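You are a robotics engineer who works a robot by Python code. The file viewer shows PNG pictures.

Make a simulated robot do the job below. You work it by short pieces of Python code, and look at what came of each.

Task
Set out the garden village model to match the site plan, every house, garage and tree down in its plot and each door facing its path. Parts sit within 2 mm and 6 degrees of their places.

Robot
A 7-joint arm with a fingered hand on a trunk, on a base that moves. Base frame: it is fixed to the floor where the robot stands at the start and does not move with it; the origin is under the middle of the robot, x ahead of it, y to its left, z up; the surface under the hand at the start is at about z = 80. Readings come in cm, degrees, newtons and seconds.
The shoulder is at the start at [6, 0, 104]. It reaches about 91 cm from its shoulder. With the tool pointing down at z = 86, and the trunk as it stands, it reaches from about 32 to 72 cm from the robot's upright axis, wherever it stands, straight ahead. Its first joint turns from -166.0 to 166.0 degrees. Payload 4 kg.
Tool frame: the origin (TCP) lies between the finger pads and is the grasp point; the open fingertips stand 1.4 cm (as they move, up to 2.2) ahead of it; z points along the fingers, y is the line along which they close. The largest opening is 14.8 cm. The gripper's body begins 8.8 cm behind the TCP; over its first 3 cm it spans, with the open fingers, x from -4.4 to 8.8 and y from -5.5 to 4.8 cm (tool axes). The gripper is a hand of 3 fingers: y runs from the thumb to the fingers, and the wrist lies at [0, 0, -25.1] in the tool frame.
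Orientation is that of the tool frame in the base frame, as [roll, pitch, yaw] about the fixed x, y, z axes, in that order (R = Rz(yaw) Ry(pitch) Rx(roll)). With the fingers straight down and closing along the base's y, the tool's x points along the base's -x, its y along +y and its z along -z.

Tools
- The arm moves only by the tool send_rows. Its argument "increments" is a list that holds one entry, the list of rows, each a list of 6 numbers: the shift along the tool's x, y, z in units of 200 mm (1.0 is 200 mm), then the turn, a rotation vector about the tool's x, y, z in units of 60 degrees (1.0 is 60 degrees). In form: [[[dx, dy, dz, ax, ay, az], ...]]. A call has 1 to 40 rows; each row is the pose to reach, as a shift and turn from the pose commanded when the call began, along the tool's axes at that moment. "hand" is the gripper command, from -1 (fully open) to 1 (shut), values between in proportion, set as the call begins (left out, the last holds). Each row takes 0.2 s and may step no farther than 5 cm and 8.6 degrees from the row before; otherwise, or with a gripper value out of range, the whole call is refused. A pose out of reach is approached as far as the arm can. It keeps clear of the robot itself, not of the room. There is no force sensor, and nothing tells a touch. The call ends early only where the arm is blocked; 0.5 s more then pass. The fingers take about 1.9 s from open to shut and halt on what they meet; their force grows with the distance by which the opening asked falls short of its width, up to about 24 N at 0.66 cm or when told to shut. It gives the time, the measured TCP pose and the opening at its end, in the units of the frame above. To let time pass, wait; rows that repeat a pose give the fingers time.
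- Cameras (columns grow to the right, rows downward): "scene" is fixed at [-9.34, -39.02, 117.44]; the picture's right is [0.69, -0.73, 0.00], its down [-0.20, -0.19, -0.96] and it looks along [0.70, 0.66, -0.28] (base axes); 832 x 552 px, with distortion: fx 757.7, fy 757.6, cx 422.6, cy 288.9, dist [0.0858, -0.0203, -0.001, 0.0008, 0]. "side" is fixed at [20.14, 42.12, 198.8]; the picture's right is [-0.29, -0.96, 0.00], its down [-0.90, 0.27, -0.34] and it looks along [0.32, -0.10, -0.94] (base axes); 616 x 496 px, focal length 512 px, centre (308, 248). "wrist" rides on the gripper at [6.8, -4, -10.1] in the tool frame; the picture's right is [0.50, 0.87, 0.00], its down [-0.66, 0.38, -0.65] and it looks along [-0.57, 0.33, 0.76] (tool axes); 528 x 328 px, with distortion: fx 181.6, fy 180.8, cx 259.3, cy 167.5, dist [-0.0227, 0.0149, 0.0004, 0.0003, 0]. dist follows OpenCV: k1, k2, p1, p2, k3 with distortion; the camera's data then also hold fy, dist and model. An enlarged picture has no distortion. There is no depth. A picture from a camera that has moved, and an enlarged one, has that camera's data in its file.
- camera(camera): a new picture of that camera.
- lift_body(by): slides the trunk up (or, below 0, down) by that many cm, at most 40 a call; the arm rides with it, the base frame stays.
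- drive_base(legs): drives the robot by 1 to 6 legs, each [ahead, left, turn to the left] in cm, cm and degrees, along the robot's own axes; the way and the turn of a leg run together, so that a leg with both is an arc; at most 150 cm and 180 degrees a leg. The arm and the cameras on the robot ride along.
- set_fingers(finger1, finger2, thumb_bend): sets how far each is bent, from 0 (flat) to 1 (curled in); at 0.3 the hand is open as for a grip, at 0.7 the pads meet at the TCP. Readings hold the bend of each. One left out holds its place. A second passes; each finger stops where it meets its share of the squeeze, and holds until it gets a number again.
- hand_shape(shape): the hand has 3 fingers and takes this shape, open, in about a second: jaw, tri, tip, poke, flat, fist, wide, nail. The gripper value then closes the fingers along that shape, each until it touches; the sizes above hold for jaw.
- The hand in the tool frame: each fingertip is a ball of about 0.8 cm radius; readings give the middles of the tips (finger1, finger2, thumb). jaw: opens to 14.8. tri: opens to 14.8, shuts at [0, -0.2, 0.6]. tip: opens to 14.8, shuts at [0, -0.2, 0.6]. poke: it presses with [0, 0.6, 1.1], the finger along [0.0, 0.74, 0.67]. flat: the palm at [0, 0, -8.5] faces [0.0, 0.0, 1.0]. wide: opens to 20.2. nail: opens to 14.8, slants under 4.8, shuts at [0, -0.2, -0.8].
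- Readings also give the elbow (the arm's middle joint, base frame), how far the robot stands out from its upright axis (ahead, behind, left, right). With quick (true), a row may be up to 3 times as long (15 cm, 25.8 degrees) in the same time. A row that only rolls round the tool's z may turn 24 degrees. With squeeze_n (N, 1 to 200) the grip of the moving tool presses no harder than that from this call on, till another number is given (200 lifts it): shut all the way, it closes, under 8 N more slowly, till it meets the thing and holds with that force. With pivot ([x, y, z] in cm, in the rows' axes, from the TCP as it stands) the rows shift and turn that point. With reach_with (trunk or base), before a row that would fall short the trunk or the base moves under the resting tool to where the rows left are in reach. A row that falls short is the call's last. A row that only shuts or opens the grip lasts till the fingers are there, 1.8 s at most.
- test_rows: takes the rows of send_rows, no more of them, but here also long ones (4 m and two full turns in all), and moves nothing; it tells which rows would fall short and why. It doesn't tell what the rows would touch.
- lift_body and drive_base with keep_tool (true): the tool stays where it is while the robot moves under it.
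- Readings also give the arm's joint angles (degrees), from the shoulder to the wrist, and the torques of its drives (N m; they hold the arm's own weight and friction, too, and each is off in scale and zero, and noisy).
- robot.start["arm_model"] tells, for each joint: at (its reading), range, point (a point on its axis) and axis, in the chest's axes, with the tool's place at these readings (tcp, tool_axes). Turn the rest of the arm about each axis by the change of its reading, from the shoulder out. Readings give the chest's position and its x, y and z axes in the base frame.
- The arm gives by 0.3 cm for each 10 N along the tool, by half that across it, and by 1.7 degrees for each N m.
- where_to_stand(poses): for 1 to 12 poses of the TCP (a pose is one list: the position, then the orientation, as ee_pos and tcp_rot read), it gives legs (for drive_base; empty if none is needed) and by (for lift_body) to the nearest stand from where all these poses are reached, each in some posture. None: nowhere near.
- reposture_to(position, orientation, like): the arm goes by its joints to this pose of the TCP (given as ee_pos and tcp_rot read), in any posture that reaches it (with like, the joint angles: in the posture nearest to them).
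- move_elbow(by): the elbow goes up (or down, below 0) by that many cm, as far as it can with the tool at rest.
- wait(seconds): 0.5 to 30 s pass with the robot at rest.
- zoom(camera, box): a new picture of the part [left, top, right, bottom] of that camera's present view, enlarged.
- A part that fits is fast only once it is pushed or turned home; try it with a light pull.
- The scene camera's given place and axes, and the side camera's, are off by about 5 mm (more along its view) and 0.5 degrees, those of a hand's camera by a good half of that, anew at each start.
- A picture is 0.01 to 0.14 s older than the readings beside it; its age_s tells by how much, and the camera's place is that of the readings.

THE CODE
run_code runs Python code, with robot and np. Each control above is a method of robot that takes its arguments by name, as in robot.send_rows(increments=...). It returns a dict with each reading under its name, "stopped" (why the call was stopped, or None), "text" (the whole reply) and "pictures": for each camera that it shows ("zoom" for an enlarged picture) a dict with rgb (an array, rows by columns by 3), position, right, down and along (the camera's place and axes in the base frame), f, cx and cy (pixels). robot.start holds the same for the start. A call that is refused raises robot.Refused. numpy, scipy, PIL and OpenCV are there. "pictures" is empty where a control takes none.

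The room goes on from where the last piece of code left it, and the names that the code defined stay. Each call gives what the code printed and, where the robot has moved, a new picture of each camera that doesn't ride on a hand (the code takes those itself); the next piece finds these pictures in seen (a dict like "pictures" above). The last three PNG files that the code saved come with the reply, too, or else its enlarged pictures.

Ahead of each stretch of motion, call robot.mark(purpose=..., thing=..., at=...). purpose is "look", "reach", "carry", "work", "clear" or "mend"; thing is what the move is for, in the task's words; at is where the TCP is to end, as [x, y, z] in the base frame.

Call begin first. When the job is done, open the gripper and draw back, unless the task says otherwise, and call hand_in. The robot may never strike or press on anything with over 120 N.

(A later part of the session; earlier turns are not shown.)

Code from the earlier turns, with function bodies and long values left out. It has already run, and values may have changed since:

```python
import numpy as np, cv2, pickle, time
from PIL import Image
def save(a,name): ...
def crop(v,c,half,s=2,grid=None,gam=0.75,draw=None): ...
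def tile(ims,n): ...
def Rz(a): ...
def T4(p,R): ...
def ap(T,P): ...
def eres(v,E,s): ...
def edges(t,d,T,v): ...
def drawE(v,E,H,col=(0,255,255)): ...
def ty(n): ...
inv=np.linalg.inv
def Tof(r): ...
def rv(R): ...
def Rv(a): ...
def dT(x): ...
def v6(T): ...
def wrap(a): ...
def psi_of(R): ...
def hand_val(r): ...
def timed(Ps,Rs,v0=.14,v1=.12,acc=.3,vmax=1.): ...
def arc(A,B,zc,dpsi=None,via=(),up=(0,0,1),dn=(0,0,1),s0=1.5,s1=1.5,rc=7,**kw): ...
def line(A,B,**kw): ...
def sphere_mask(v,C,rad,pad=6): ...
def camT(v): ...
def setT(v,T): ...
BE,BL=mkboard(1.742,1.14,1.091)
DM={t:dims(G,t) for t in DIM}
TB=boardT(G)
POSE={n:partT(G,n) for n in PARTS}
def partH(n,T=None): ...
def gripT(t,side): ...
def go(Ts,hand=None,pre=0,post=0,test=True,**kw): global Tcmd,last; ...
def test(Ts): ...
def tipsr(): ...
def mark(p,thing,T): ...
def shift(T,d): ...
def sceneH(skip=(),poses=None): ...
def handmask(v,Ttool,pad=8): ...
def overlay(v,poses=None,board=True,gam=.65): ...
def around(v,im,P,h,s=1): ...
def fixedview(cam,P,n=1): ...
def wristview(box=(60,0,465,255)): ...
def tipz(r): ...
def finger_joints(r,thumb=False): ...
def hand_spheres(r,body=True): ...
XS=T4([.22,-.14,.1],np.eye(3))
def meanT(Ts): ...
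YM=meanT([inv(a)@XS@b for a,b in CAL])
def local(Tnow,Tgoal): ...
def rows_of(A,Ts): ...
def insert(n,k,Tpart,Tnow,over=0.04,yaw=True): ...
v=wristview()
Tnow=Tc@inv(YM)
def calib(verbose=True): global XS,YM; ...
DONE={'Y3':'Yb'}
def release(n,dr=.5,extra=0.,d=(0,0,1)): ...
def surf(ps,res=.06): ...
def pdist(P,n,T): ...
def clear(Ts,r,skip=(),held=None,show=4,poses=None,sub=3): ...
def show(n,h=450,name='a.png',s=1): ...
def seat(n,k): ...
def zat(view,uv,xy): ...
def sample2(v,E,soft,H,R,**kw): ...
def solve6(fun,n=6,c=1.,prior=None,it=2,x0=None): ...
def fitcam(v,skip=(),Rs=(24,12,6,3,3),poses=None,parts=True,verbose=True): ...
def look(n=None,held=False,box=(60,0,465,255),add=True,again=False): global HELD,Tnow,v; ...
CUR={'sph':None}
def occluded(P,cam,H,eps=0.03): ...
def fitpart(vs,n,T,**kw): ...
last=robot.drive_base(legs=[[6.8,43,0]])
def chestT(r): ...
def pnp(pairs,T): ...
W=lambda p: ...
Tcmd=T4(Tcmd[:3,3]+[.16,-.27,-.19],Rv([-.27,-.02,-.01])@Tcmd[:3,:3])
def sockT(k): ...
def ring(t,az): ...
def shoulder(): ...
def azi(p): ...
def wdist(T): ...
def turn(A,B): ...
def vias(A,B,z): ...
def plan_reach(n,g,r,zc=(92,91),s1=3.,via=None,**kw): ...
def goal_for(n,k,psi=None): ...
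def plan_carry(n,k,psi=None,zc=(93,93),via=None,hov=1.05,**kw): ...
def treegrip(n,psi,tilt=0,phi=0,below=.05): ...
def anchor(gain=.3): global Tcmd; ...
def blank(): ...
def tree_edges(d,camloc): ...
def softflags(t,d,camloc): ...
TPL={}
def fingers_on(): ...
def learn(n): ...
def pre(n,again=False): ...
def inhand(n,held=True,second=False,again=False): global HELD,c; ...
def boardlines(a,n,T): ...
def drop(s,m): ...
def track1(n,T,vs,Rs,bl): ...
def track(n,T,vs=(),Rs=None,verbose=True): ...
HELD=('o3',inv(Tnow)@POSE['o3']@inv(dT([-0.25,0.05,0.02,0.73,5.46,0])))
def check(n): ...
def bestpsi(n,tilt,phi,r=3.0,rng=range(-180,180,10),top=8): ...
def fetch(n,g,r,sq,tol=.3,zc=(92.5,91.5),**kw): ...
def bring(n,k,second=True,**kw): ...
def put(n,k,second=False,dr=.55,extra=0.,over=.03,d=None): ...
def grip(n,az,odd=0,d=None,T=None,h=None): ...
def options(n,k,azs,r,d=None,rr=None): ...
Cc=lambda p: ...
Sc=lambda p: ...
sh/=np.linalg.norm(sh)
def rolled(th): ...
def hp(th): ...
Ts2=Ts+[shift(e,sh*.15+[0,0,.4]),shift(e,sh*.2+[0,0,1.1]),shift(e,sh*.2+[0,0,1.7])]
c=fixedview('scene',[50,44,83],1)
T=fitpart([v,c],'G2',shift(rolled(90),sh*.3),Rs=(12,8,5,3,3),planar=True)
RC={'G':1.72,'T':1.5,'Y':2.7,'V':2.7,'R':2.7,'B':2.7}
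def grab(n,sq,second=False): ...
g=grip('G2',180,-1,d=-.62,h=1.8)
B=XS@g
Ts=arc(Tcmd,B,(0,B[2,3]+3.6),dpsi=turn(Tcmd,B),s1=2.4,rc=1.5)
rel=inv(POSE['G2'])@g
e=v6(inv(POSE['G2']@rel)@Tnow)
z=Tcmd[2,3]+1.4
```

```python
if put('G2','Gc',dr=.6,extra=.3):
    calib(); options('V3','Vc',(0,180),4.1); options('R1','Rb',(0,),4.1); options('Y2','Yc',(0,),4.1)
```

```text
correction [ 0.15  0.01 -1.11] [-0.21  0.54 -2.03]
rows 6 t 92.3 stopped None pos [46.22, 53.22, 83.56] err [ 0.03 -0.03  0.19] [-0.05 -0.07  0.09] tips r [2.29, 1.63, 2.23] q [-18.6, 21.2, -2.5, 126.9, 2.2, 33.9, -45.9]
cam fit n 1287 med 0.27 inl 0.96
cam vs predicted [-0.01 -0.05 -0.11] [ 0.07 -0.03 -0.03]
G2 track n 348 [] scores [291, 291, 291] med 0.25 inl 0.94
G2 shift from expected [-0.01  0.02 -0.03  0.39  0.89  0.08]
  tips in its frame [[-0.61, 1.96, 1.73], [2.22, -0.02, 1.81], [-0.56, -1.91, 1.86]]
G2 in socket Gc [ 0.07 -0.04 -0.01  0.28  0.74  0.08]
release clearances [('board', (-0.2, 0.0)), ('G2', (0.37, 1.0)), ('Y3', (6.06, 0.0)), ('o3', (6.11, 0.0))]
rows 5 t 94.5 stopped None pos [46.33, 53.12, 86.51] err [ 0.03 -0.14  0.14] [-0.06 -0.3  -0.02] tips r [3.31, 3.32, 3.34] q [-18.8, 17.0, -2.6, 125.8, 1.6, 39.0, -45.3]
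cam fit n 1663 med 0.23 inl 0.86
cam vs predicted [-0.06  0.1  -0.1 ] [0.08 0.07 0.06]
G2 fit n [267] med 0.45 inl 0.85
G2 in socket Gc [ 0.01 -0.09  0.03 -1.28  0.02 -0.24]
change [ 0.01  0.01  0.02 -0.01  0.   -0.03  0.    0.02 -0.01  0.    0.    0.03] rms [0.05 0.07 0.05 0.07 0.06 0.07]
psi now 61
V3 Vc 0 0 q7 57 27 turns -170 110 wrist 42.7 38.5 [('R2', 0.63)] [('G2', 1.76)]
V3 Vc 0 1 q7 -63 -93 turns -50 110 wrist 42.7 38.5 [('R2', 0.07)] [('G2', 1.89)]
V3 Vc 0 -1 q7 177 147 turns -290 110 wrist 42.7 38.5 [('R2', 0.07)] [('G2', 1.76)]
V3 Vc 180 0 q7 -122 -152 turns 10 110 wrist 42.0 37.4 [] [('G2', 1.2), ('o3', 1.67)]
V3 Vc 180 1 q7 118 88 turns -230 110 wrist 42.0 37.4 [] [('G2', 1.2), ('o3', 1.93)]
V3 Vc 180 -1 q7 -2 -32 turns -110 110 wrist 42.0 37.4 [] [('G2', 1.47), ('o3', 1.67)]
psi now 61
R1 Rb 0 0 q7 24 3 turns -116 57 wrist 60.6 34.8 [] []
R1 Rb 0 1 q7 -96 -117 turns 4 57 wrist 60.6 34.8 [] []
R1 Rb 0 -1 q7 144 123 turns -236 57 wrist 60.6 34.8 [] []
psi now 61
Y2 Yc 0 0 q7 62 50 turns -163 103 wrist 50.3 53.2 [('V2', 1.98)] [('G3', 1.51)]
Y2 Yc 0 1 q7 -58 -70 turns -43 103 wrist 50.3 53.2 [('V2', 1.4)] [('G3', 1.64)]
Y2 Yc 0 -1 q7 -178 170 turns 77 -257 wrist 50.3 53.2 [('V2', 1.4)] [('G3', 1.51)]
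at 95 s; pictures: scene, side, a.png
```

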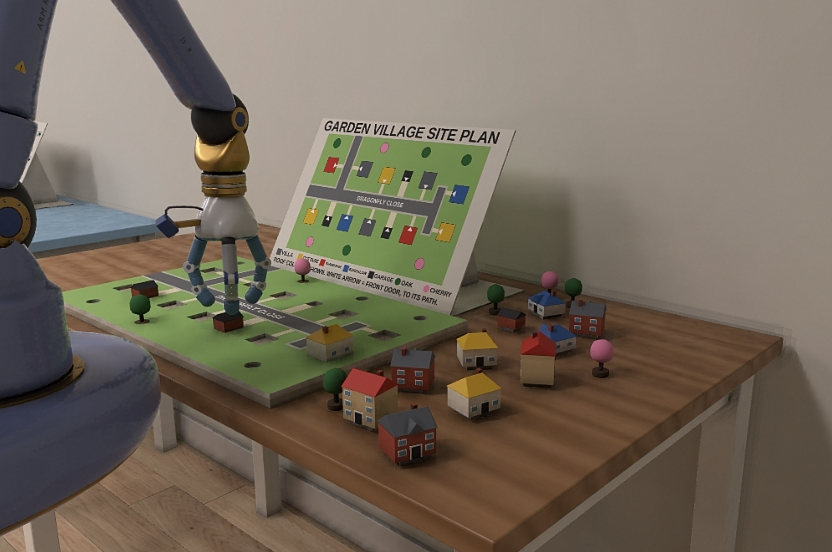

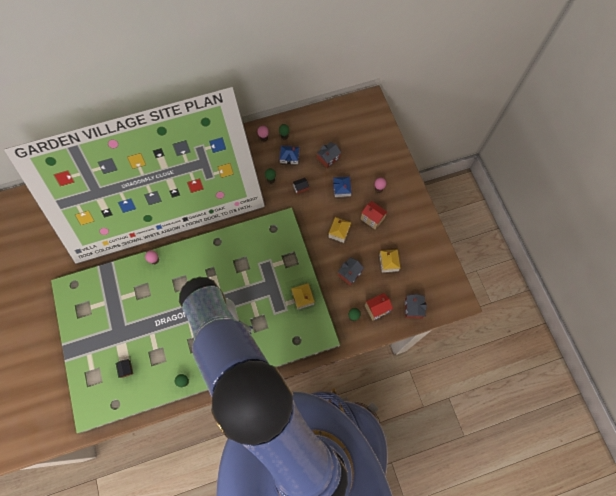

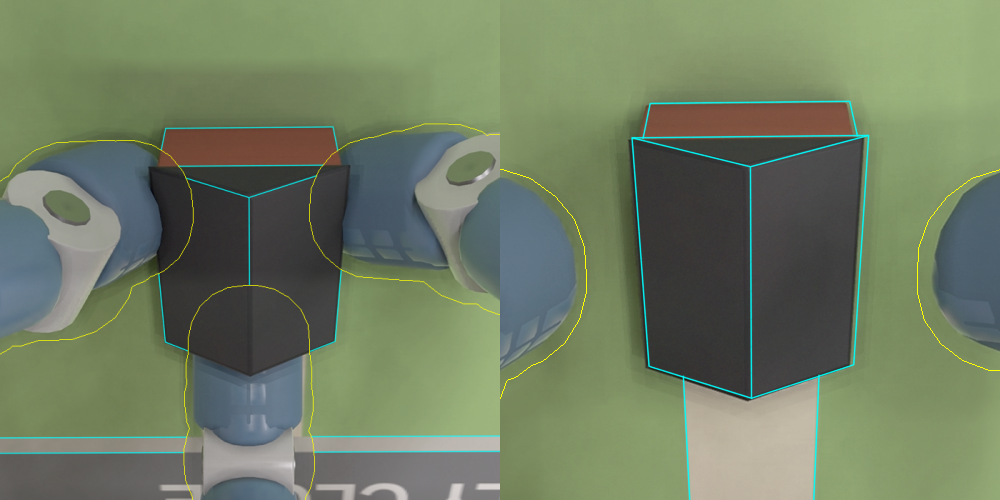

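```python
fetch('R1',grip('R1',0,0),4.2,11)
bring('R1','Rb',zc=(93.5,93.5))
```

```text
reach R1 rows 24 turn -116 wrist 60.6 [('R1', (0.58, 22.7)), ('G2', (2.3, 0.0)), ('c2', (2.37, 24.0)), ('Y1', (2.43, 24.0)), ('B2', (2.54, 24.0)), ('board', (2.8, 0.0))] every row is in reach
rows 24 t 99.8 stopped None pos [63.92, 11.06, 84.13] err [-0.07  0.01  0.06] [-0.29  0.26  0.07] tips r [4.21, 4.12, 4.21] q [18.1, 58.4, -29.1, 60.8, 26.5, 66.8, 10.3]
cam fit n 1007 med 0.41 inl 0.75
cam vs predicted [-0.01 -0.04 -0.09] [ 0.05 -0.09  0.03]
R1 fit n [520] med 0.4 inl 0.8
R1 on the table, shift [ 0.   -0.   -0.01]
learned 580 edge points
tool against the grip pose [-0.05 -0.01  0.04 -0.1  -0.27 -0.1 ]
rows 1 t 100.9 stopped None pos [63.94, 11.05, 84.09] err [-0.03 -0.01 -0.  ] [-0.2   0.18  0.05] tips r [3.21, 3.11, 3.22] q [18.1, 58.4, -29.1, 60.8, 26.5, 66.7, 10.3]
cam fit n 652 med 0.46 inl 0.79
cam vs predicted [ 0.   -0.05 -0.08] [ 0.12 -0.07  0.03]
R1 track n 507 [] scores [454, 452, 455] med 0.12 inl 0.96
R1 shift from expected [ 0.05  0.03  0.01  0.35 -0.26  0.28]
  tips in its frame [[2.29, 2.7, 3.34], [2.24, -2.72, 3.37], [-2.58, -0.05, 3.4]]
carry R1 Rb rows 18 turn 57 wrist 35.0 [('B2', (2.5, 0.0)), ('G2', (2.51, 16.7)), ('Y1', (2.57, 0.0)), ('c2', (2.81, 0.0)), ('Y1*', (3.23, 1.7)), ('Y3*', (3.47, 10.3))] every row is in reach
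  at release [('board', (1.67, 0.0)), ('G2', (2.04, 0.0)), ('Y3', (2.61, 0.0)), ('o3', (9.63, 0.0))]
rows 18 t 105.0 stopped None pos [46.82, 45.66, 86.25] err [-0.01 -0.03  0.02] [-0.08  0.06 -0.07] tips r [3.21, 3.1, 3.22] q [-20.2, 16.1, -17.2, 128.9, 6.8, 36.2, -2.6]
cam fit n 1526 med 0.44 inl 0.83
cam vs predicted [ 0.03 -0.01 -0.01] [-0.03  0.04 -0.01]
R1 track n 492 [] scores [386, 388, 387] med 0.15 inl 0.84
R1 shift from expected [ 0.02 -0.    0.01 -0.44 -0.17  0.39]
R1 track n 503 [338] scores [629] med 0.36 inl 0.86
  with the scene camera [ 0.01 -0.01 -0.02  0.04 -0.04  0.04]
  tips in its frame [[2.29, 2.67, 3.36], [2.05, -2.83, 3.42], [-2.59, -0.04, 3.41]]
R1 in socket Rb [ 0.03 -0.07  1.07 -0.51 -0.1   0.35]
at 105 s; pictures: scene, side, a.png
```

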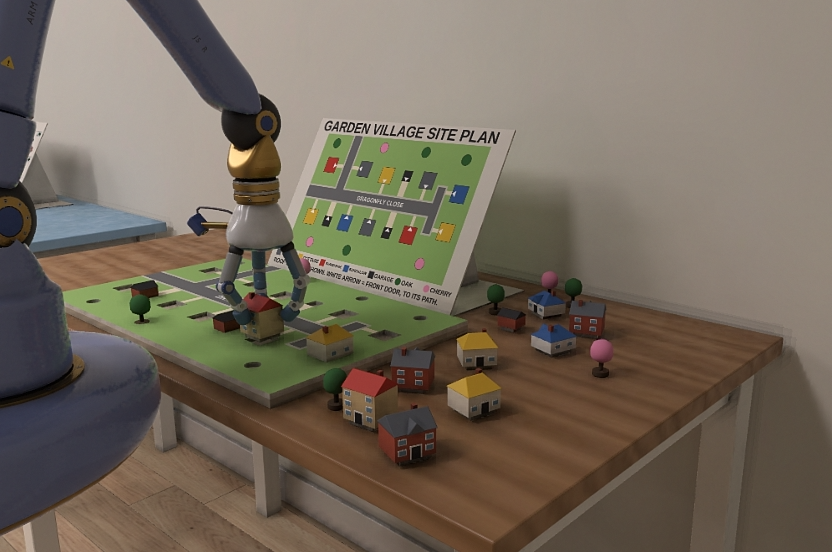

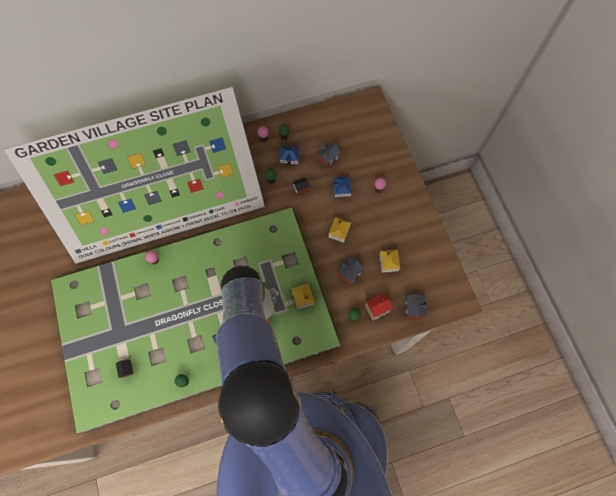

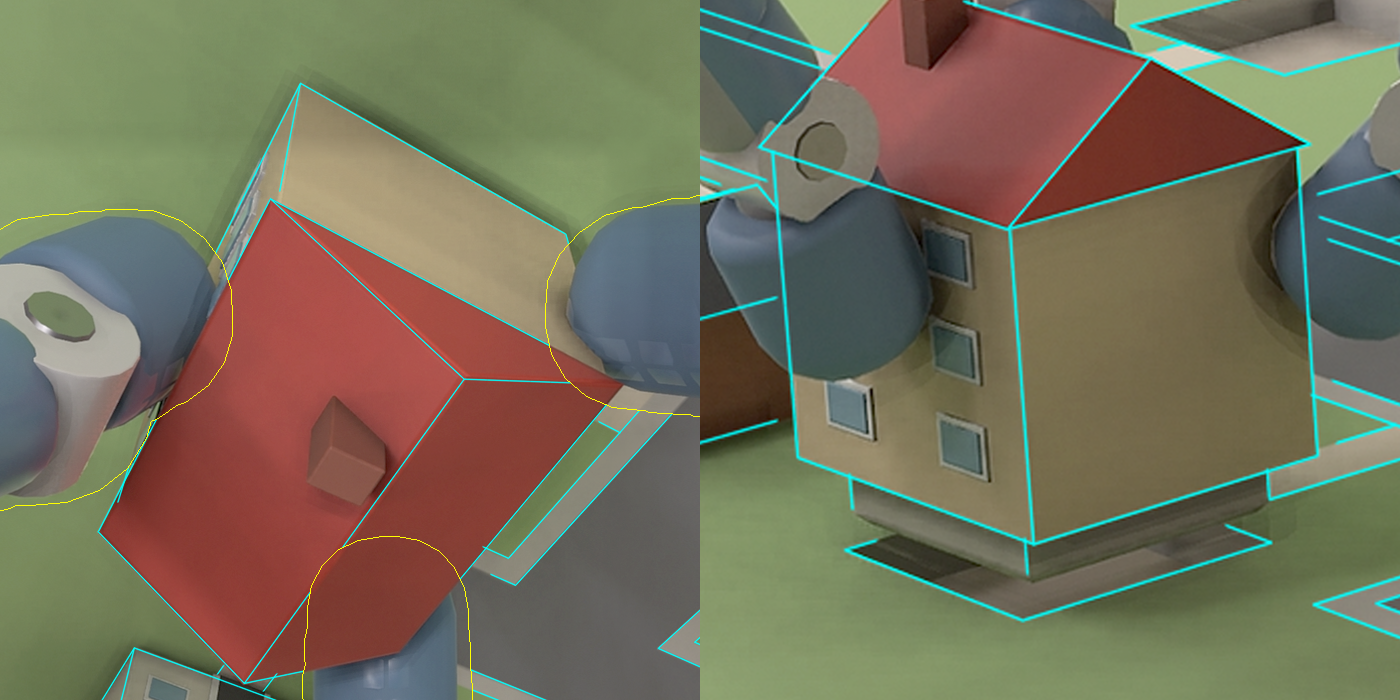

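```python
assert put('R1','Rb',dr=.6)
Image.open('a.png').save('b.png')
fetch('Y2',grip('Y2',0,0),4.2,11,zc=(93,91.5))
bring('Y2','Yc',zc=(93,93.5))
```

```text
correction [-0.02  0.03 -1.1 ] [ 0.51  0.11 -0.35]
rows 5 t 106.2 stopped None pos [46.82, 45.75, 85.2] err [0.02 0.04 0.06] [ 0.03 -0.06  0.3 ] tips r [3.21, 3.1, 3.22] q [-19.0, 17.6, -16.3, 129.3, 8.6, 34.4, -4.5]
cam fit n 1470 med 0.42 inl 0.82
cam vs predicted [ 0.03 -0.04 -0.04] [ 0.04  0.02 -0.01]
R1 track n 484 [] scores [386, 386, 386] med 0.17 inl 0.85
R1 shift from expected [-0.01 -0.01  0.05 -0.22  0.25 -0.18]
  tips in its frame [[2.28, 2.67, 3.33], [2.05, -2.83, 3.37], [-2.6, -0.05, 3.35]]
R1 in socket Rb [ 0.03  0.04  0.03 -0.06  0.12  0.16]
release clearances [('R1', (0.33, 1.7)), ('board', (1.66, 0.0)), ('G2', (2.02, 0.0)), ('Y3', (2.53, 0.0))]
rows 6 t 108.7 stopped None pos [46.76, 45.62, 89.35] err [-0.07 -0.1  -0.09] [ 0.13 -0.06  0.3 ] tips r [4.04, 3.98, 3.97] q [-20.3, 11.6, -17.5, 127.4, 5.2, 41.9, -1.5]
cam fit n 2041 med 0.37 inl 0.85
cam vs predicted [-0.    0.04  0.06] [ 0.   -0.08  0.01]
R1 fit n [440] med 0.36 inl 0.82
R1 in socket Rb [0.03 0.05 0.04 0.01 0.09 0.3 ]
reach Y2 rows 22 turn -103 wrist 50.2 [('Y2', (0.57, 21.0)), ('V2', (1.9, 21.7)), ('R1', (2.15, 0.0)), ('R2', (2.56, 21.7)), ('V3', (2.73, 22.0)), ('Y1', (3.36, 22.0))] every row is in reach
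rows 22 t 113.6 stopped None pos [51.38, 11.17, 82.84] err [ 0.02  0.06 -0.04] [-0.08  0.   -0.12] tips r [4.24, 4.24, 4.13] q [12.8, 45.9, -39.0, 94.4, 34.6, 52.3, 37.4]
cam fit n 889 med 0.53 inl 0.72
cam vs predicted [-0.08 -0.04  0.07] [-0.01  0.04 -0.01]
Y2 fit n [495] med 0.52 inl 0.74
Y2 on the table, shift [-0.   -0.   -0.06]
learned 538 edge points
tool against the grip pose [-0.06 -0.01 -0.04 -0.09 -0.02  0.08]
rows 1 t 114.6 stopped None pos [51.39, 11.18, 82.83] err [ 0.03  0.05 -0.04] [-0.15  0.02 -0.09] tips r [3.21, 3.13, 3.19] q [12.8, 45.9, -39.0, 94.4, 34.6, 52.3, 37.4]
cam fit n 537 med 0.42 inl 0.75
cam vs predicted [-0.09 -0.03  0.04] [-0.11  0.04  0.06]
Y2 track n 468 [] scores [411, 410, 410] med 0.16 inl 0.95
Y2 shift from expected [ 0.   -0.01  0.06  0.16 -0.47  0.43]
  tips in its frame [[2.3, 2.71, 2.29], [2.21, -2.78, 2.27], [-2.51, -0.03, 2.38]]
carry Y2 Yc rows 26 turn 103 wrist 53.3 [('G3', (2.03, 26.0)), ('V2', (2.31, 0.0)), ('R2', (2.54, 0.0)), ('R1*', (2.81, 12.0)), ('V3', (3.09, 0.0)), ('V2*', (3.51, 0.0))] every row is in reach
  at release [('board', (0.53, 0.0)), ('G3', (1.43, 0.0)), ('G2', (12.37, 0.0)), ('o3', (13.62, 0.0))]
rows 26 t 120.3 stopped None pos [46.12, 84.12, 85.1] err [ 0.03 -0.06  0.06] [-0.21  0.    0.1 ] tips r [3.32, 3.14, 3.19] q [-57.1, 42.0, -9.4, 85.4, 7.7, 53.7, 44.9]
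cam fit n 1071 med 0.36 inl 0.76
cam vs predicted [ 0.06 -0.02 -0.07] [ 0.03 -0.14 -0.12]
Y2 track n 474 [] scores [373, 375, 374] med 0.22 inl 0.85
Y2 shift from expected [ 0.04  0.02  0.01 -1.    0.51  1.46]
Y2 track n 473 [216] scores [304] med 1.07 inl 0.48
  with the scene camera [-0.02  0.02  0.05 -0.12  0.19 -0.09]
  tips in its frame [[2.33, 2.7, 2.27], [2.2, -2.86, 2.26], [-2.57, -0.05, 2.29]]
Y2 in socket Yc [ 0.13 -0.06  1.1  -1.3   0.56  1.35]
at 120 s; pictures: scene, side, b.png, a.png
```

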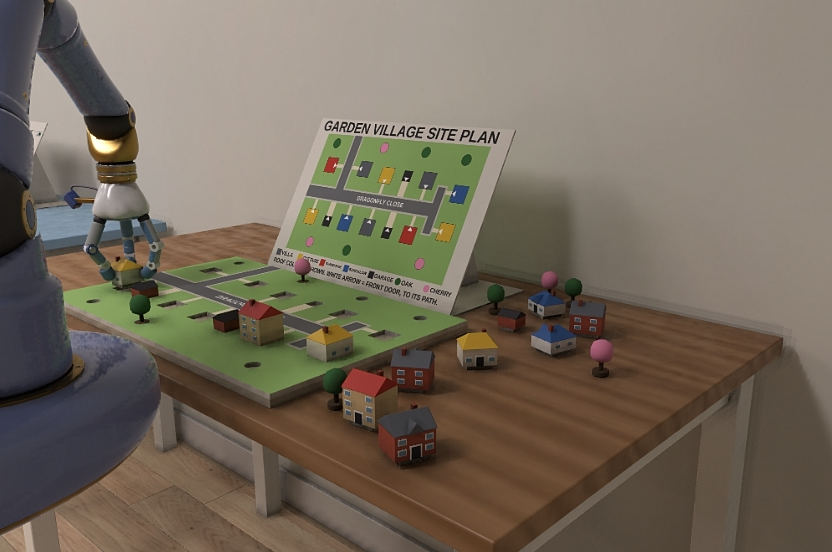

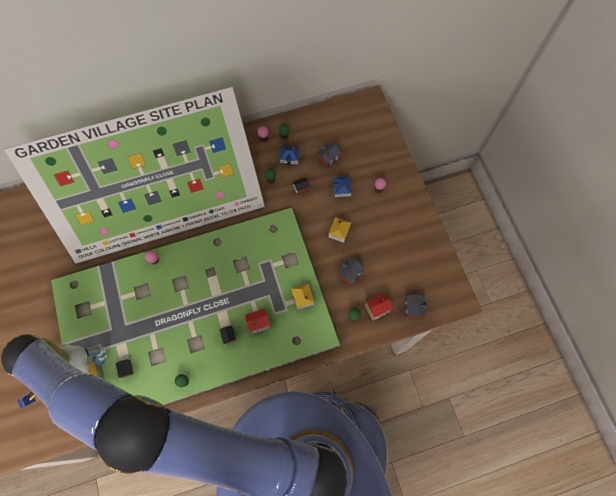

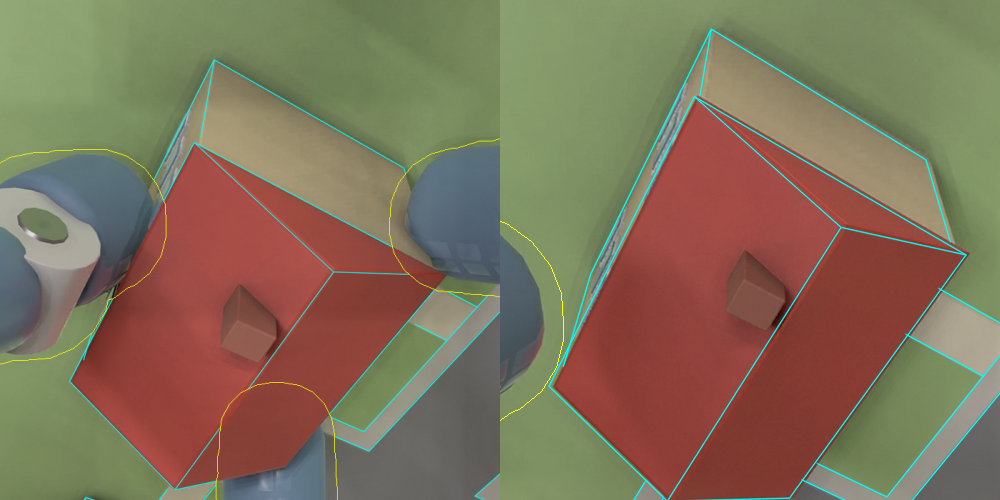

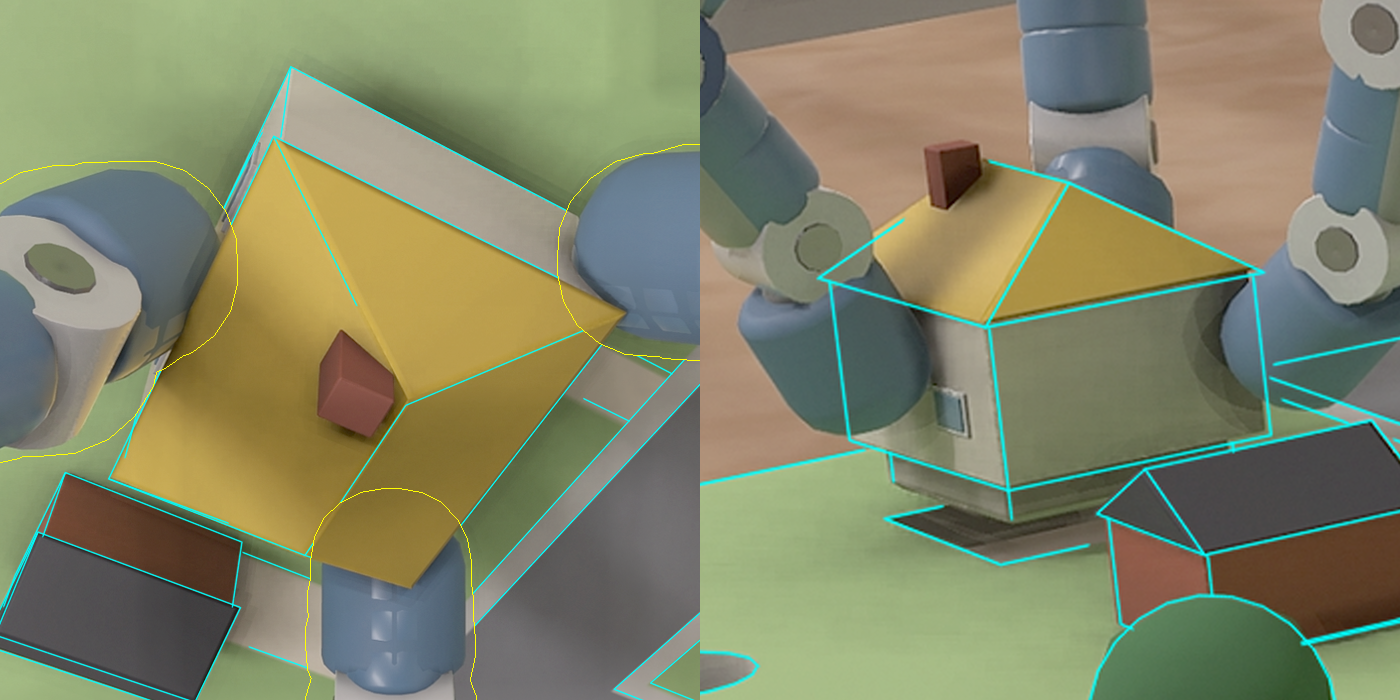

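```python
Tsave=POSE['Y2'].copy(); Tc0=camT(v)
setT(v,inv(XS)@v.Ttool@YM); Tc=fitcam(v,skip=('Y2',),Rs=(12,6,3,3),parts=False); print('board only vs before',Tc[:3,3]-Tc0[:3,3],rv(Tc[:3,:3]@Tc0[:3,:3].T))
Tnow=Tc@inv(YM); POSE['Y2']=track('Y2',Tc@inv(Tc0)@Tsave); seat('Y2','Yc')
T2=track('Y2',POSE['Y2'],[c],Rs=(8,6,4,3,3)); print(v6(inv(sockT('Yc'))@T2))
T3=fitpart([v],'Y2',POSE['Y2'],Rs=(6,4,3)); print(v6(inv(sockT('Yc'))@T3))
T4_=fitpart([v,c],'Y2',POSE['Y2'],Rs=(8,6,4,3,3)); print(v6(inv(sockT('Yc'))@T4_))
Tg=fitpart([v,c],'G3',POSE['G3'],Rs=(8,6,4,3,3)); print('G3',v6(inv(sockT('Gb'))@Tg))
save(crop(c,c.proj(Tsave[:3,3]+[0,0,1.5]),130,4,gam=.6,draw=drawE(c,np.concatenate([edges('Y',DM['Y'],POSE['Y2'],c),ap(TB,BE)]),sceneH())),'a.png')
```

```text
cam fit n 896 med 0.31 inl 0.76
board only vs before [ 0.    0.   -0.01] [-0.02 -0.02 -0.  ]
Y2 track n 474 [] scores [370, 370, 375] med 0.22 inl 0.85
Y2 in socket Yc [ 0.15 -0.08  1.05 -1.2   0.36  1.44]
Y2 track n 434 [221] scores [325] med 0.81 inl 0.56
[ 0.11 -0.06  1.12 -2.13  0.85  0.6 ]
Y2 fit n [446] med 0.45 inl 0.67
[ 0.14 -0.06  1.07 -1.1   0.48  1.44]
Y2 fit n [441, 126] med 0.75 inl 0.59
[ 0.11 -0.05  1.12 -1.22  0.87  1.33]
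G3 fit n [276, 107] med 0.56 inl 0.72
G3 [ 0.01  0.05  0.01  0.43 -0.46  0.02]
at 120 s; pictures: a.png
```

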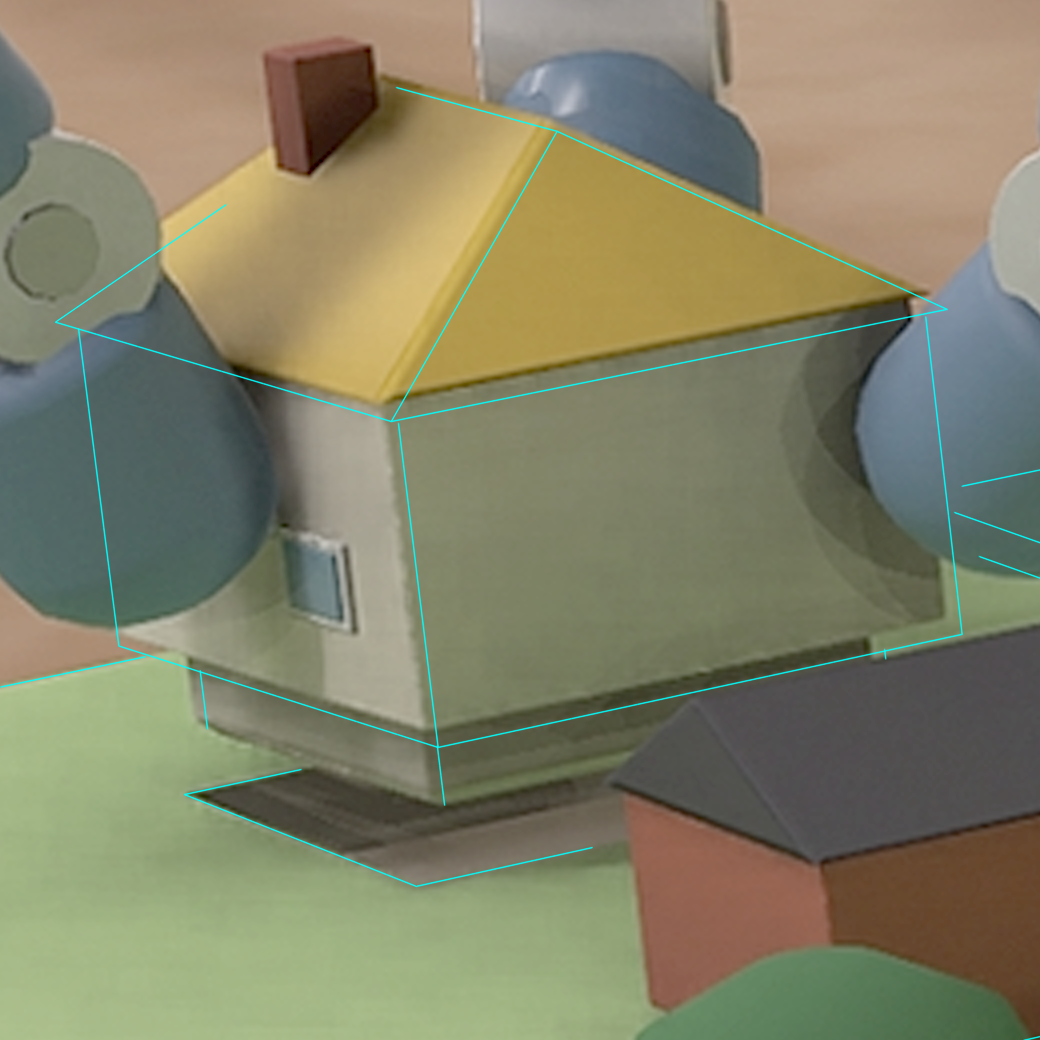

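```python
lib11 = r'''
def joint(n,T,c):
    """wrist and scene camera together; the wrist picture's depth is left loose"""
    t=ty(n); El,soft=TPL[n]; cc=T4([0,0,2. if t!='T' else 3.2],np.eye(3)); ci=inv(cc); ax=list(range(5 if t=='T' else 6)); Ho=sceneH(skip=(n,))
    u=ap(T,[0,0,2.5])-v.pos; u/=np.linalg.norm(u); ms=v.mask; v.mask=None; c.mask=None; bl=[boardlines(a,n,T) for a in (v,c)]; fingers_on(); out=[]
    try:
        s=drop(sample2(v,ap(T,El),soft,Ho,3,thr=1.2),bl[0])
        for k0 in (0,-.15,.15):
            x=np.zeros(len(ax)+1); x[-1]=k0
            def mv(x): y=np.zeros(6); y[ax]=x[:-1]; return T@cc@dT(y)@ci
            for R in (5,3,3):
                Ts_=shift(mv(x),u*x[-1]); E=ap(inv(Ts_),edges(t,DM[t],Ts_,c))
                q=drop(sample2(c,ap(Ts_,E),softflags(t,DM[t],ap(inv(Ts_),c.pos)),Ho+partH(n,Ts_),R,step=3,margin=1 if t=='T' else 3,thr=1.2),bl[1])
                def fun(x): Tn=mv(x); return np.r_[eres(v,ap(Tn,El),s),eres(c,ap(shift(Tn,u*x[-1]),E),q)]
                x,r,A=solve6(fun,n=len(x),c=1.,prior=np.r_[np.array([.3,.3,.3,5,5,5])[ax],.03],x0=x)
            rc=r[len(s[0]):]; out.append((float(np.exp(-.5*(rc/.7)**2).sum()),x,rc,shift(mv(x),u*x[-1])))
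    finally: CUR['sph']=None; v.mask=ms
    sc,x,rc,T2=max(out,key=lambda o:o[0]); good=len(rc)>40 and (abs(rc)<1).mean()>.55
    print('  scene camera: n',len(rc),'inl',round(float((abs(rc)<1).mean()),2) if len(rc) else 0,'depth shift',round(float(x[-1]),2),'used' if good else 'not used')
    return T2 if good else T
def inhand(n,held=True,second=False,again=False):
    global HELD,c
    if held: POSE[n]=inv(XS)@Tof(last)@HELD[1]
    keep=POSE.pop(n)
    try: look(again=again)
    finally: POSE[n]=keep
    if held: POSE[n]=Tnow@HELD[1]
    T=track(n,POSE[n]); print(n,'shift from expected',v6(inv(POSE[n])@T))
    if second:
        if not again: c=fixedview('scene',T[:3,3]+[0,0,2],1)
        T=joint(n,T,c)
    POSE[n]=T; HELD=(n,inv(Tnow)@T)
    if not held: print('  tips in its frame',np.round(ap(inv(T)@Tnow,last['fingertips']),2).tolist())
    ims=[around(v,overlay(v),T[:3,3]+[0,0,2],350,.75)]
    if second: ims.append(around(c,overlay(c),T[:3,3]+[0,0,2],131,2))
    save(tile(ims,len(ims)),'a.png')
def put(n,k,dr=.6,extra=0.,over=.03,d=None):
    insert(n,k,POSE[n],Tnow,over=over)
    inhand(n,second=True); x=seat(n,k)
    if x[2]<.15 and np.hypot(*x[:2])<.17 and np.hypot(*x[3:5])<2.5:
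        DONE[n]=k; release(n,dr=dr,d=-Tcmd[:3,2] if d is None else d,extra=extra); anchor(); S=sockT(k); POSE[n]=S
        look(); cs=fixedview('scene',S[:3,3]+[0,0,2],1)
        if ty(n)!='T': POSE[n]=fitpart([v,cs],n,S,Rs=(6,4,3,3)); seat(n,k); POSE[n]=S
        save(tile([around(v,overlay(v),S[:3,3]+[0,0,2],280,.7),crop(cs,cs.proj(S[:3,3]+[0,0,2]),131,1.5,gam=.65)],2),'b.png'); return True
    print('NOT SEATED'); return False
'''
open('lib11.py','w').write(lib11); exec(lib11)
inhand('Y2',second=True,again=True); seat('Y2','Yc')
```

```text
cam fit n 1071 med 0.36 inl 0.76
cam vs predicted [ 0.06 -0.02 -0.07] [ 0.03 -0.14 -0.12]
Y2 track n 474 [] scores [370, 370, 375] med 0.22 inl 0.85
Y2 shift from expected [ 0.02 -0.02 -0.05  0.12 -0.19  0.09]
  scene camera: n 222 inl 0.73 depth shift -0.13 used
Y2 in socket Yc [ 0.11 -0.01  1.16 -1.18  0.45  1.38]
at 120 s; pictures: a.png
```

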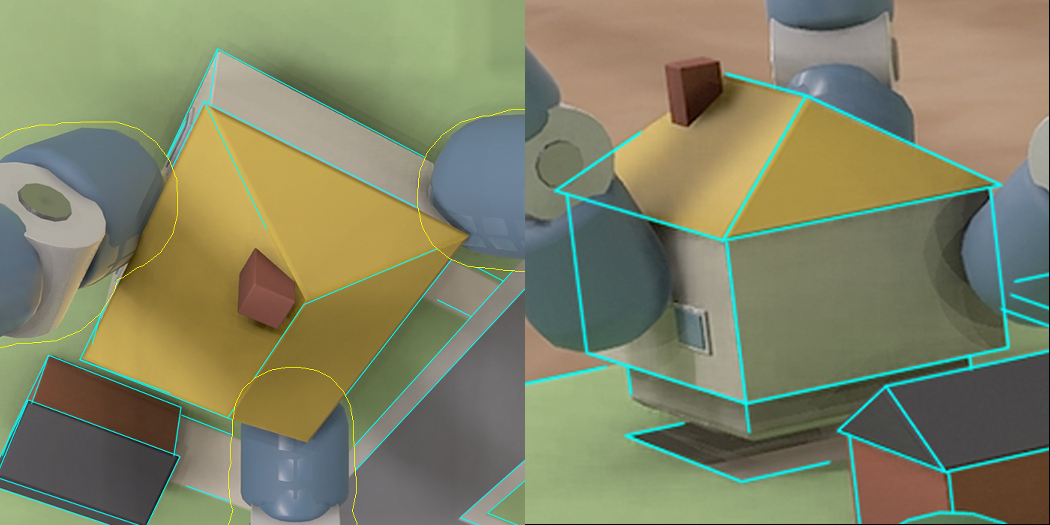

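```python
assert put('Y2','Yc')
fetch('V3',grip('V3',0,0),4.1,10,zc=(94,92.5))
bring('V3','Vc',zc=(94,94))
```

```text
correction [-0.13 -0.06 -1.19] [ 1.19 -0.43 -1.38]
rows 6 t 121.9 stopped None pos [45.9, 84.01, 84.05] err [-0.07 -0.09  0.18] [ 0.16  0.13 -0.06] tips r [3.32, 3.14, 3.19] q [-56.9, 41.8, -9.1, 87.9, 8.7, 50.0, 45.4]
cam fit n 1059 med 0.4 inl 0.72
cam vs predicted [ 0.09 -0.03 -0.1 ] [ 0.05 -0.13  0.03]
Y2 track n 474 [] scores [369, 368, 369] med 0.25 inl 0.84
Y2 shift from expected [ 0.06 -0.07 -0.11 -0.07 -0.18  0.13]
  scene camera: n 187 inl 0.45 depth shift -0.09 not used
Y2 in socket Yc [ 0.   -0.1  -0.03  0.26 -0.06  0.15]
release clearances [('Y2', (0.35, 1.3)), ('board', (0.37, 0.0)), ('G3', (1.13, 0.0)), ('G2', (12.13, 0.0))]
rows 6 t 124.4 stopped None pos [46.08, 84.0, 88.01] err [ 0.13 -0.03  0.04] [ 0.16  0.13 -0.06] tips r [4.06, 3.99, 4.11] q [-57.0, 38.2, -9.5, 86.5, 7.9, 55.0, 45.9]
cam fit n 1618 med 0.56 inl 0.74
cam vs predicted [-0.07 -0.03 -0.11] [-0.02 -0.12  0.04]
Y2 fit n [429, 149] med 0.55 inl 0.68
Y2 in socket Yc [-0.01 -0.01 -0.03  0.23  0.07  0.02]
reach V3 rows 26 turn -109 wrist 42.8 [('V3', (0.49, 25.0)), ('R2', (0.63, 26.0)), ('Y2', (2.09, 0.0)), ('G3', (2.85, 0.0)), ('R1', (3.67, 9.3)), ('board', (4.48, 0.0))] every row is in reach
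rows 26 t 130.0 stopped None pos [38.86, 9.6, 83.35] err [-0.    0.12  0.07] [ 0.11 -0.05 -0.17] tips r [4.06, 3.99, 4.07] q [18.5, 36.7, -42.6, 112.4, 35.1, 44.7, 28.0]
cam fit n 675 med 0.56 inl 0.67
cam vs predicted [ 0.05 -0.03 -0.09] [ 0.    0.12 -0.08]
V3 fit n [467] med 0.6 inl 0.66
V3 on the table, shift [-0.01 -0.    0.06]
learned 516 edge points
tool against the grip pose [-0.01 -0.09  0.01  0.09 -0.11  0.31]
rows 1 t 130.9 stopped None pos [38.88, 9.6, 83.3] err [ 0.02  0.08 -0.  ] [ 0.08 -0.03 -0.12] tips r [3.19, 3.26, 3.0] q [18.6, 36.7, -42.5, 112.4, 35.2, 44.7, 28.0]
cam fit n 394 med 0.26 inl 0.78
cam vs predicted [ 0.02 -0.01 -0.08] [-0.03  0.12 -0.12]
V3 track n 438 [] scores [388, 386, 384] med 0.14 inl 0.95
V3 shift from expected [ 0.05 -0.04  0.    0.23  0.12 -0.26]
  tips in its frame [[2.14, 2.76, 2.63], [2.08, -2.83, 2.67], [-2.51, 0.04, 2.64]]
carry V3 Vc rows 25 turn 110 wrist 38.4 [('R2', (0.92, 0.0)), ('G2', (2.41, 25.0)), ('R1*', (3.15, 15.0)), ('G2*', (3.55, 25.0)), ('R2*', (3.56, 5.0)), ('o3', (3.57, 24.3))] every row is in reach
  at release [('board', (0.94, 0.0)), ('G2', (1.64, 0.0)), ('o3', (3.02, 0.0)), ('G3', (5.03, 0.0))]
rows 25 t 136.3 stopped None pos [46.41, 60.75, 85.47] err [ 0.03 -0.01  0.01] [0.15 0.04 0.25] tips r [3.28, 3.32, 2.91] q [-42.9, 21.9, -17.3, 121.9, 10.1, 37.6, 17.6]
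cam fit n 1494 med 0.41 inl 0.81
cam vs predicted [-0.06  0.03 -0.06] [-0.09 -0.09 -0.12]
V3 track n 403 [] scores [189, 200, 322] med 0.25 inl 0.87
V3 shift from expected [ 0.15  0.01  0.06 -0.5   0.86  0.42]
  scene camera: n 265 inl 0.95 depth shift 0.03 used
V3 in socket Vc [ 0.13 -0.01  1.05 -0.43  0.77  0.59]
at 136 s; pictures: scene, side, b.png, a.png
```

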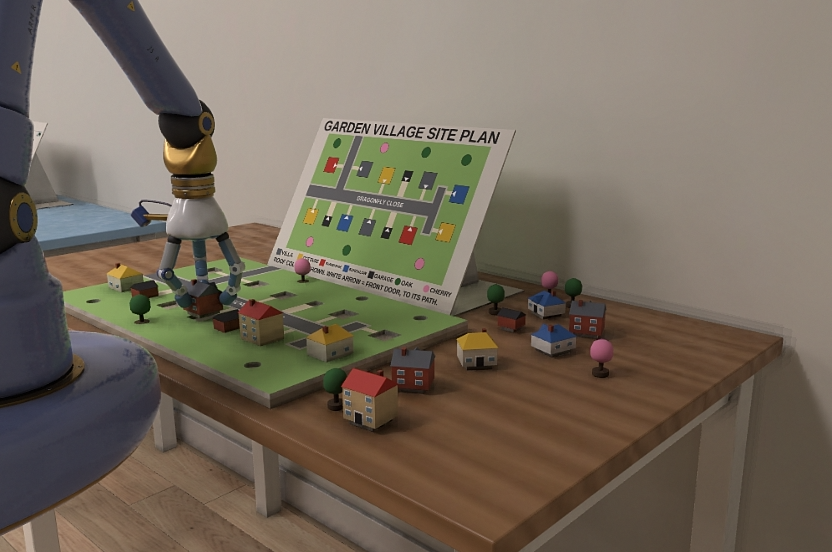

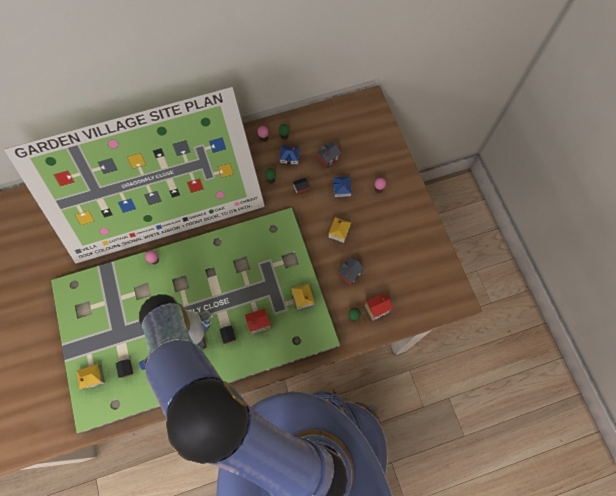

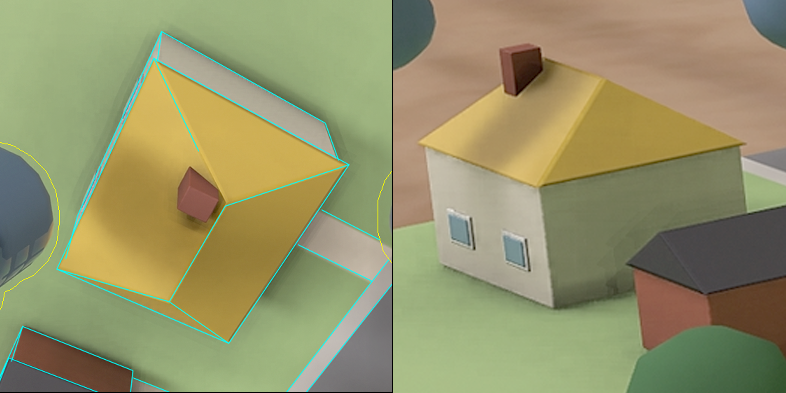

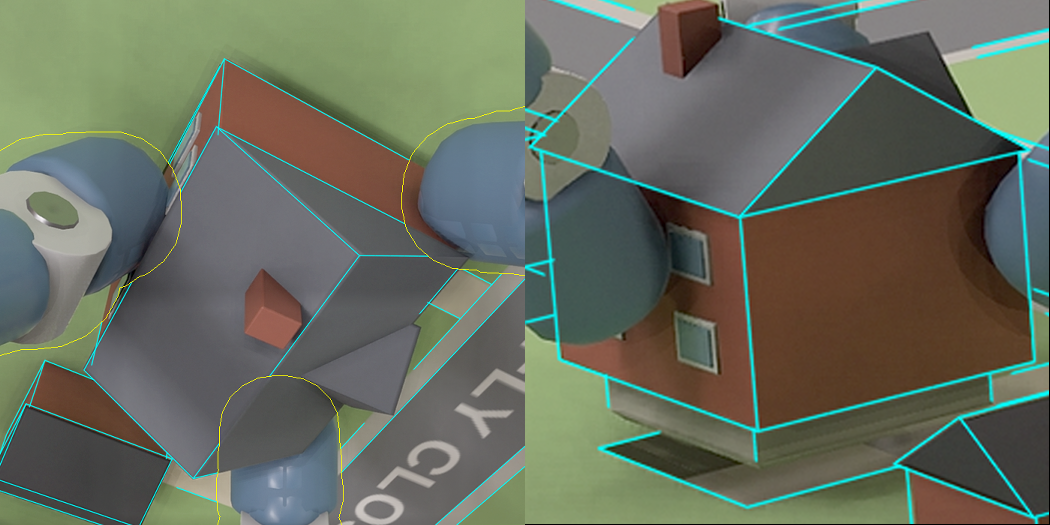

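```python
assert put('V3','Vc')
calib(); print('psi now',psi_of(Tcmd[:3,:3])[0]); blank()
def treesearch(n,k,tilts,phis,psis,phis2,r=2.9,top=8,wmax=65.2):
    o=[]; Ps={a:b for a,b in POSE.items() if np.linalg.norm(b[:2,3]-POSE[n][:2,3])<16}; S=sockT(k); Pk={a:b for a,b in POSE.items() if np.linalg.norm(b[:2,3]-S[:2,3])<18 and a!=n} or {'Y3':POSE['Y3']}
    for tl in tilts:
        for ph in phis:
            for p in psis:
                g=treegrip(n,p,tl,ph,0)
                if wdist(XS@g)>wmax or abs(wrap(azi(g[:3,3])-p))>150: continue
                a=clear([g,shift(g,-g[:3,2]*4)],r,skip=(n,),show=1,poses=Ps,sub=2)[0]
                if a[1][0]<.45: continue
                rel=inv(T4(POSE[n][:3,3],np.eye(3)))@g
                for p2 in phis2:
                    q=T4(S[:3,3],Rz(p2-ph))@rel
                    if wdist(XS@q)>wmax-.7 or abs(wrap(azi(q[:3,3])-(p+p2-ph)))>150: continue
                    b=clear([q,shift(q,-q[:3,2]*4)],r-.1,skip=(n,),show=1,poses=Pk,sub=2)[0]
                    o.append((min(a[1][0],1.1)+min(b[1][0],1.)-.002*(abs(turn(Tcmd,g))+abs(turn(g,q))),tl,ph,p,'->',round(wrap(p+p2-ph)),a[0],a[1][0],b[0],b[1][0],round(turn(Tcmd,g)),round(turn(g,q)),round(wdist(XS@g),1),round(wdist(XS@q),1)))
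    for x in sorted(o,key=lambda x:-x[0])[:top]: print(x[1:])
treesearch('o4','oa',(13,),range(-120,61,30),range(-90,91,10),(20,37,50))
```

```text
correction [-0.17 -0.02 -1.07] [ 0.45 -0.76 -0.59]
rows 5 t 137.6 stopped None pos [46.09, 60.72, 84.44] err [-0.13 -0.02  0.05] [ 0.17  0.1  -0.13] tips r [3.28, 3.2, 2.91] q [-42.5, 22.6, -16.8, 123.3, 11.2, 34.8, 17.5]
cam fit n 1416 med 0.41 inl 0.81
cam vs predicted [ 0.03  0.06 -0.03] [-0.02 -0.03 -0.03]
V3 track n 408 [] scores [319, 317, 318] med 0.26 inl 0.86
V3 shift from expected [ 0.    0.04  0.04  0.26 -0.09 -0.03]
  scene camera: n 232 inl 0.92 depth shift 0.05 used
V3 in socket Vc [-0.05  0.06  0.03  0.36  0.   -0.21]
release clearances [('V3', (0.29, 1.3)), ('board', (0.93, 0.0)), ('G2', (1.45, 0.0)), ('o3', (2.87, 0.0))]
rows 6 t 140.0 stopped None pos [46.19, 60.83, 88.57] err [0.03 0.1  0.08] [ 0.27 -0.1  -0.23] tips r [4.02, 3.94, 4.0] q [-44.0, 17.1, -18.3, 121.7, 8.0, 41.4, 20.3]
cam fit n 2014 med 0.46 inl 0.76
cam vs predicted [-0.11 -0.07 -0.06] [-0.02  0.11  0.03]
V3 fit n [401, 194] med 0.64 inl 0.68
V3 in socket Vc [-0.04  0.04  0.    0.16  0.03 -0.53]
change [ 0.01  0.01  0.03  0.01  0.    0.01  0.    0.02 -0.01 -0.01  0.01  0.01] rms [0.06 0.06 0.06 0.07 0.07 0.06]
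psi now 0.4609647989536107
(13, 0, 30, '->', 50, 'R2', 0.81, 'board', 0.99, 30, 20, 29.9, 64.3)
(13, 0, 30, '->', 67, 'R2', 0.81, 'board', 0.99, 30, 37, 29.9, 64.0)
(13, 0, 30, '->', 80, 'R2', 0.81, 'board', 0.99, 30, 50, 29.9, 64.1)
(13, 30, 30, '->', 37, 'R2', 0.81, 'board', 0.9, 30, 7, 32.4, 64.0)
(13, 30, 30, '->', 20, 'R2', 0.81, 'board', 0.9, 30, -10, 32.4, 64.3)
(13, 30, 30, '->', 50, 'R2', 0.81, 'board', 0.9, 30, 20, 32.4, 64.1)
(13, 0, -90, '->', -70, 'R2', 0.81, 'board', 0.94, -90, 20, 29.9, 64.3)
(13, 60, 30, '->', 20, 'R2', 0.6, 'board', 0.99, 30, -10, 35.3, 64.1)
at 140 s; pictures: scene, side, b.png
```

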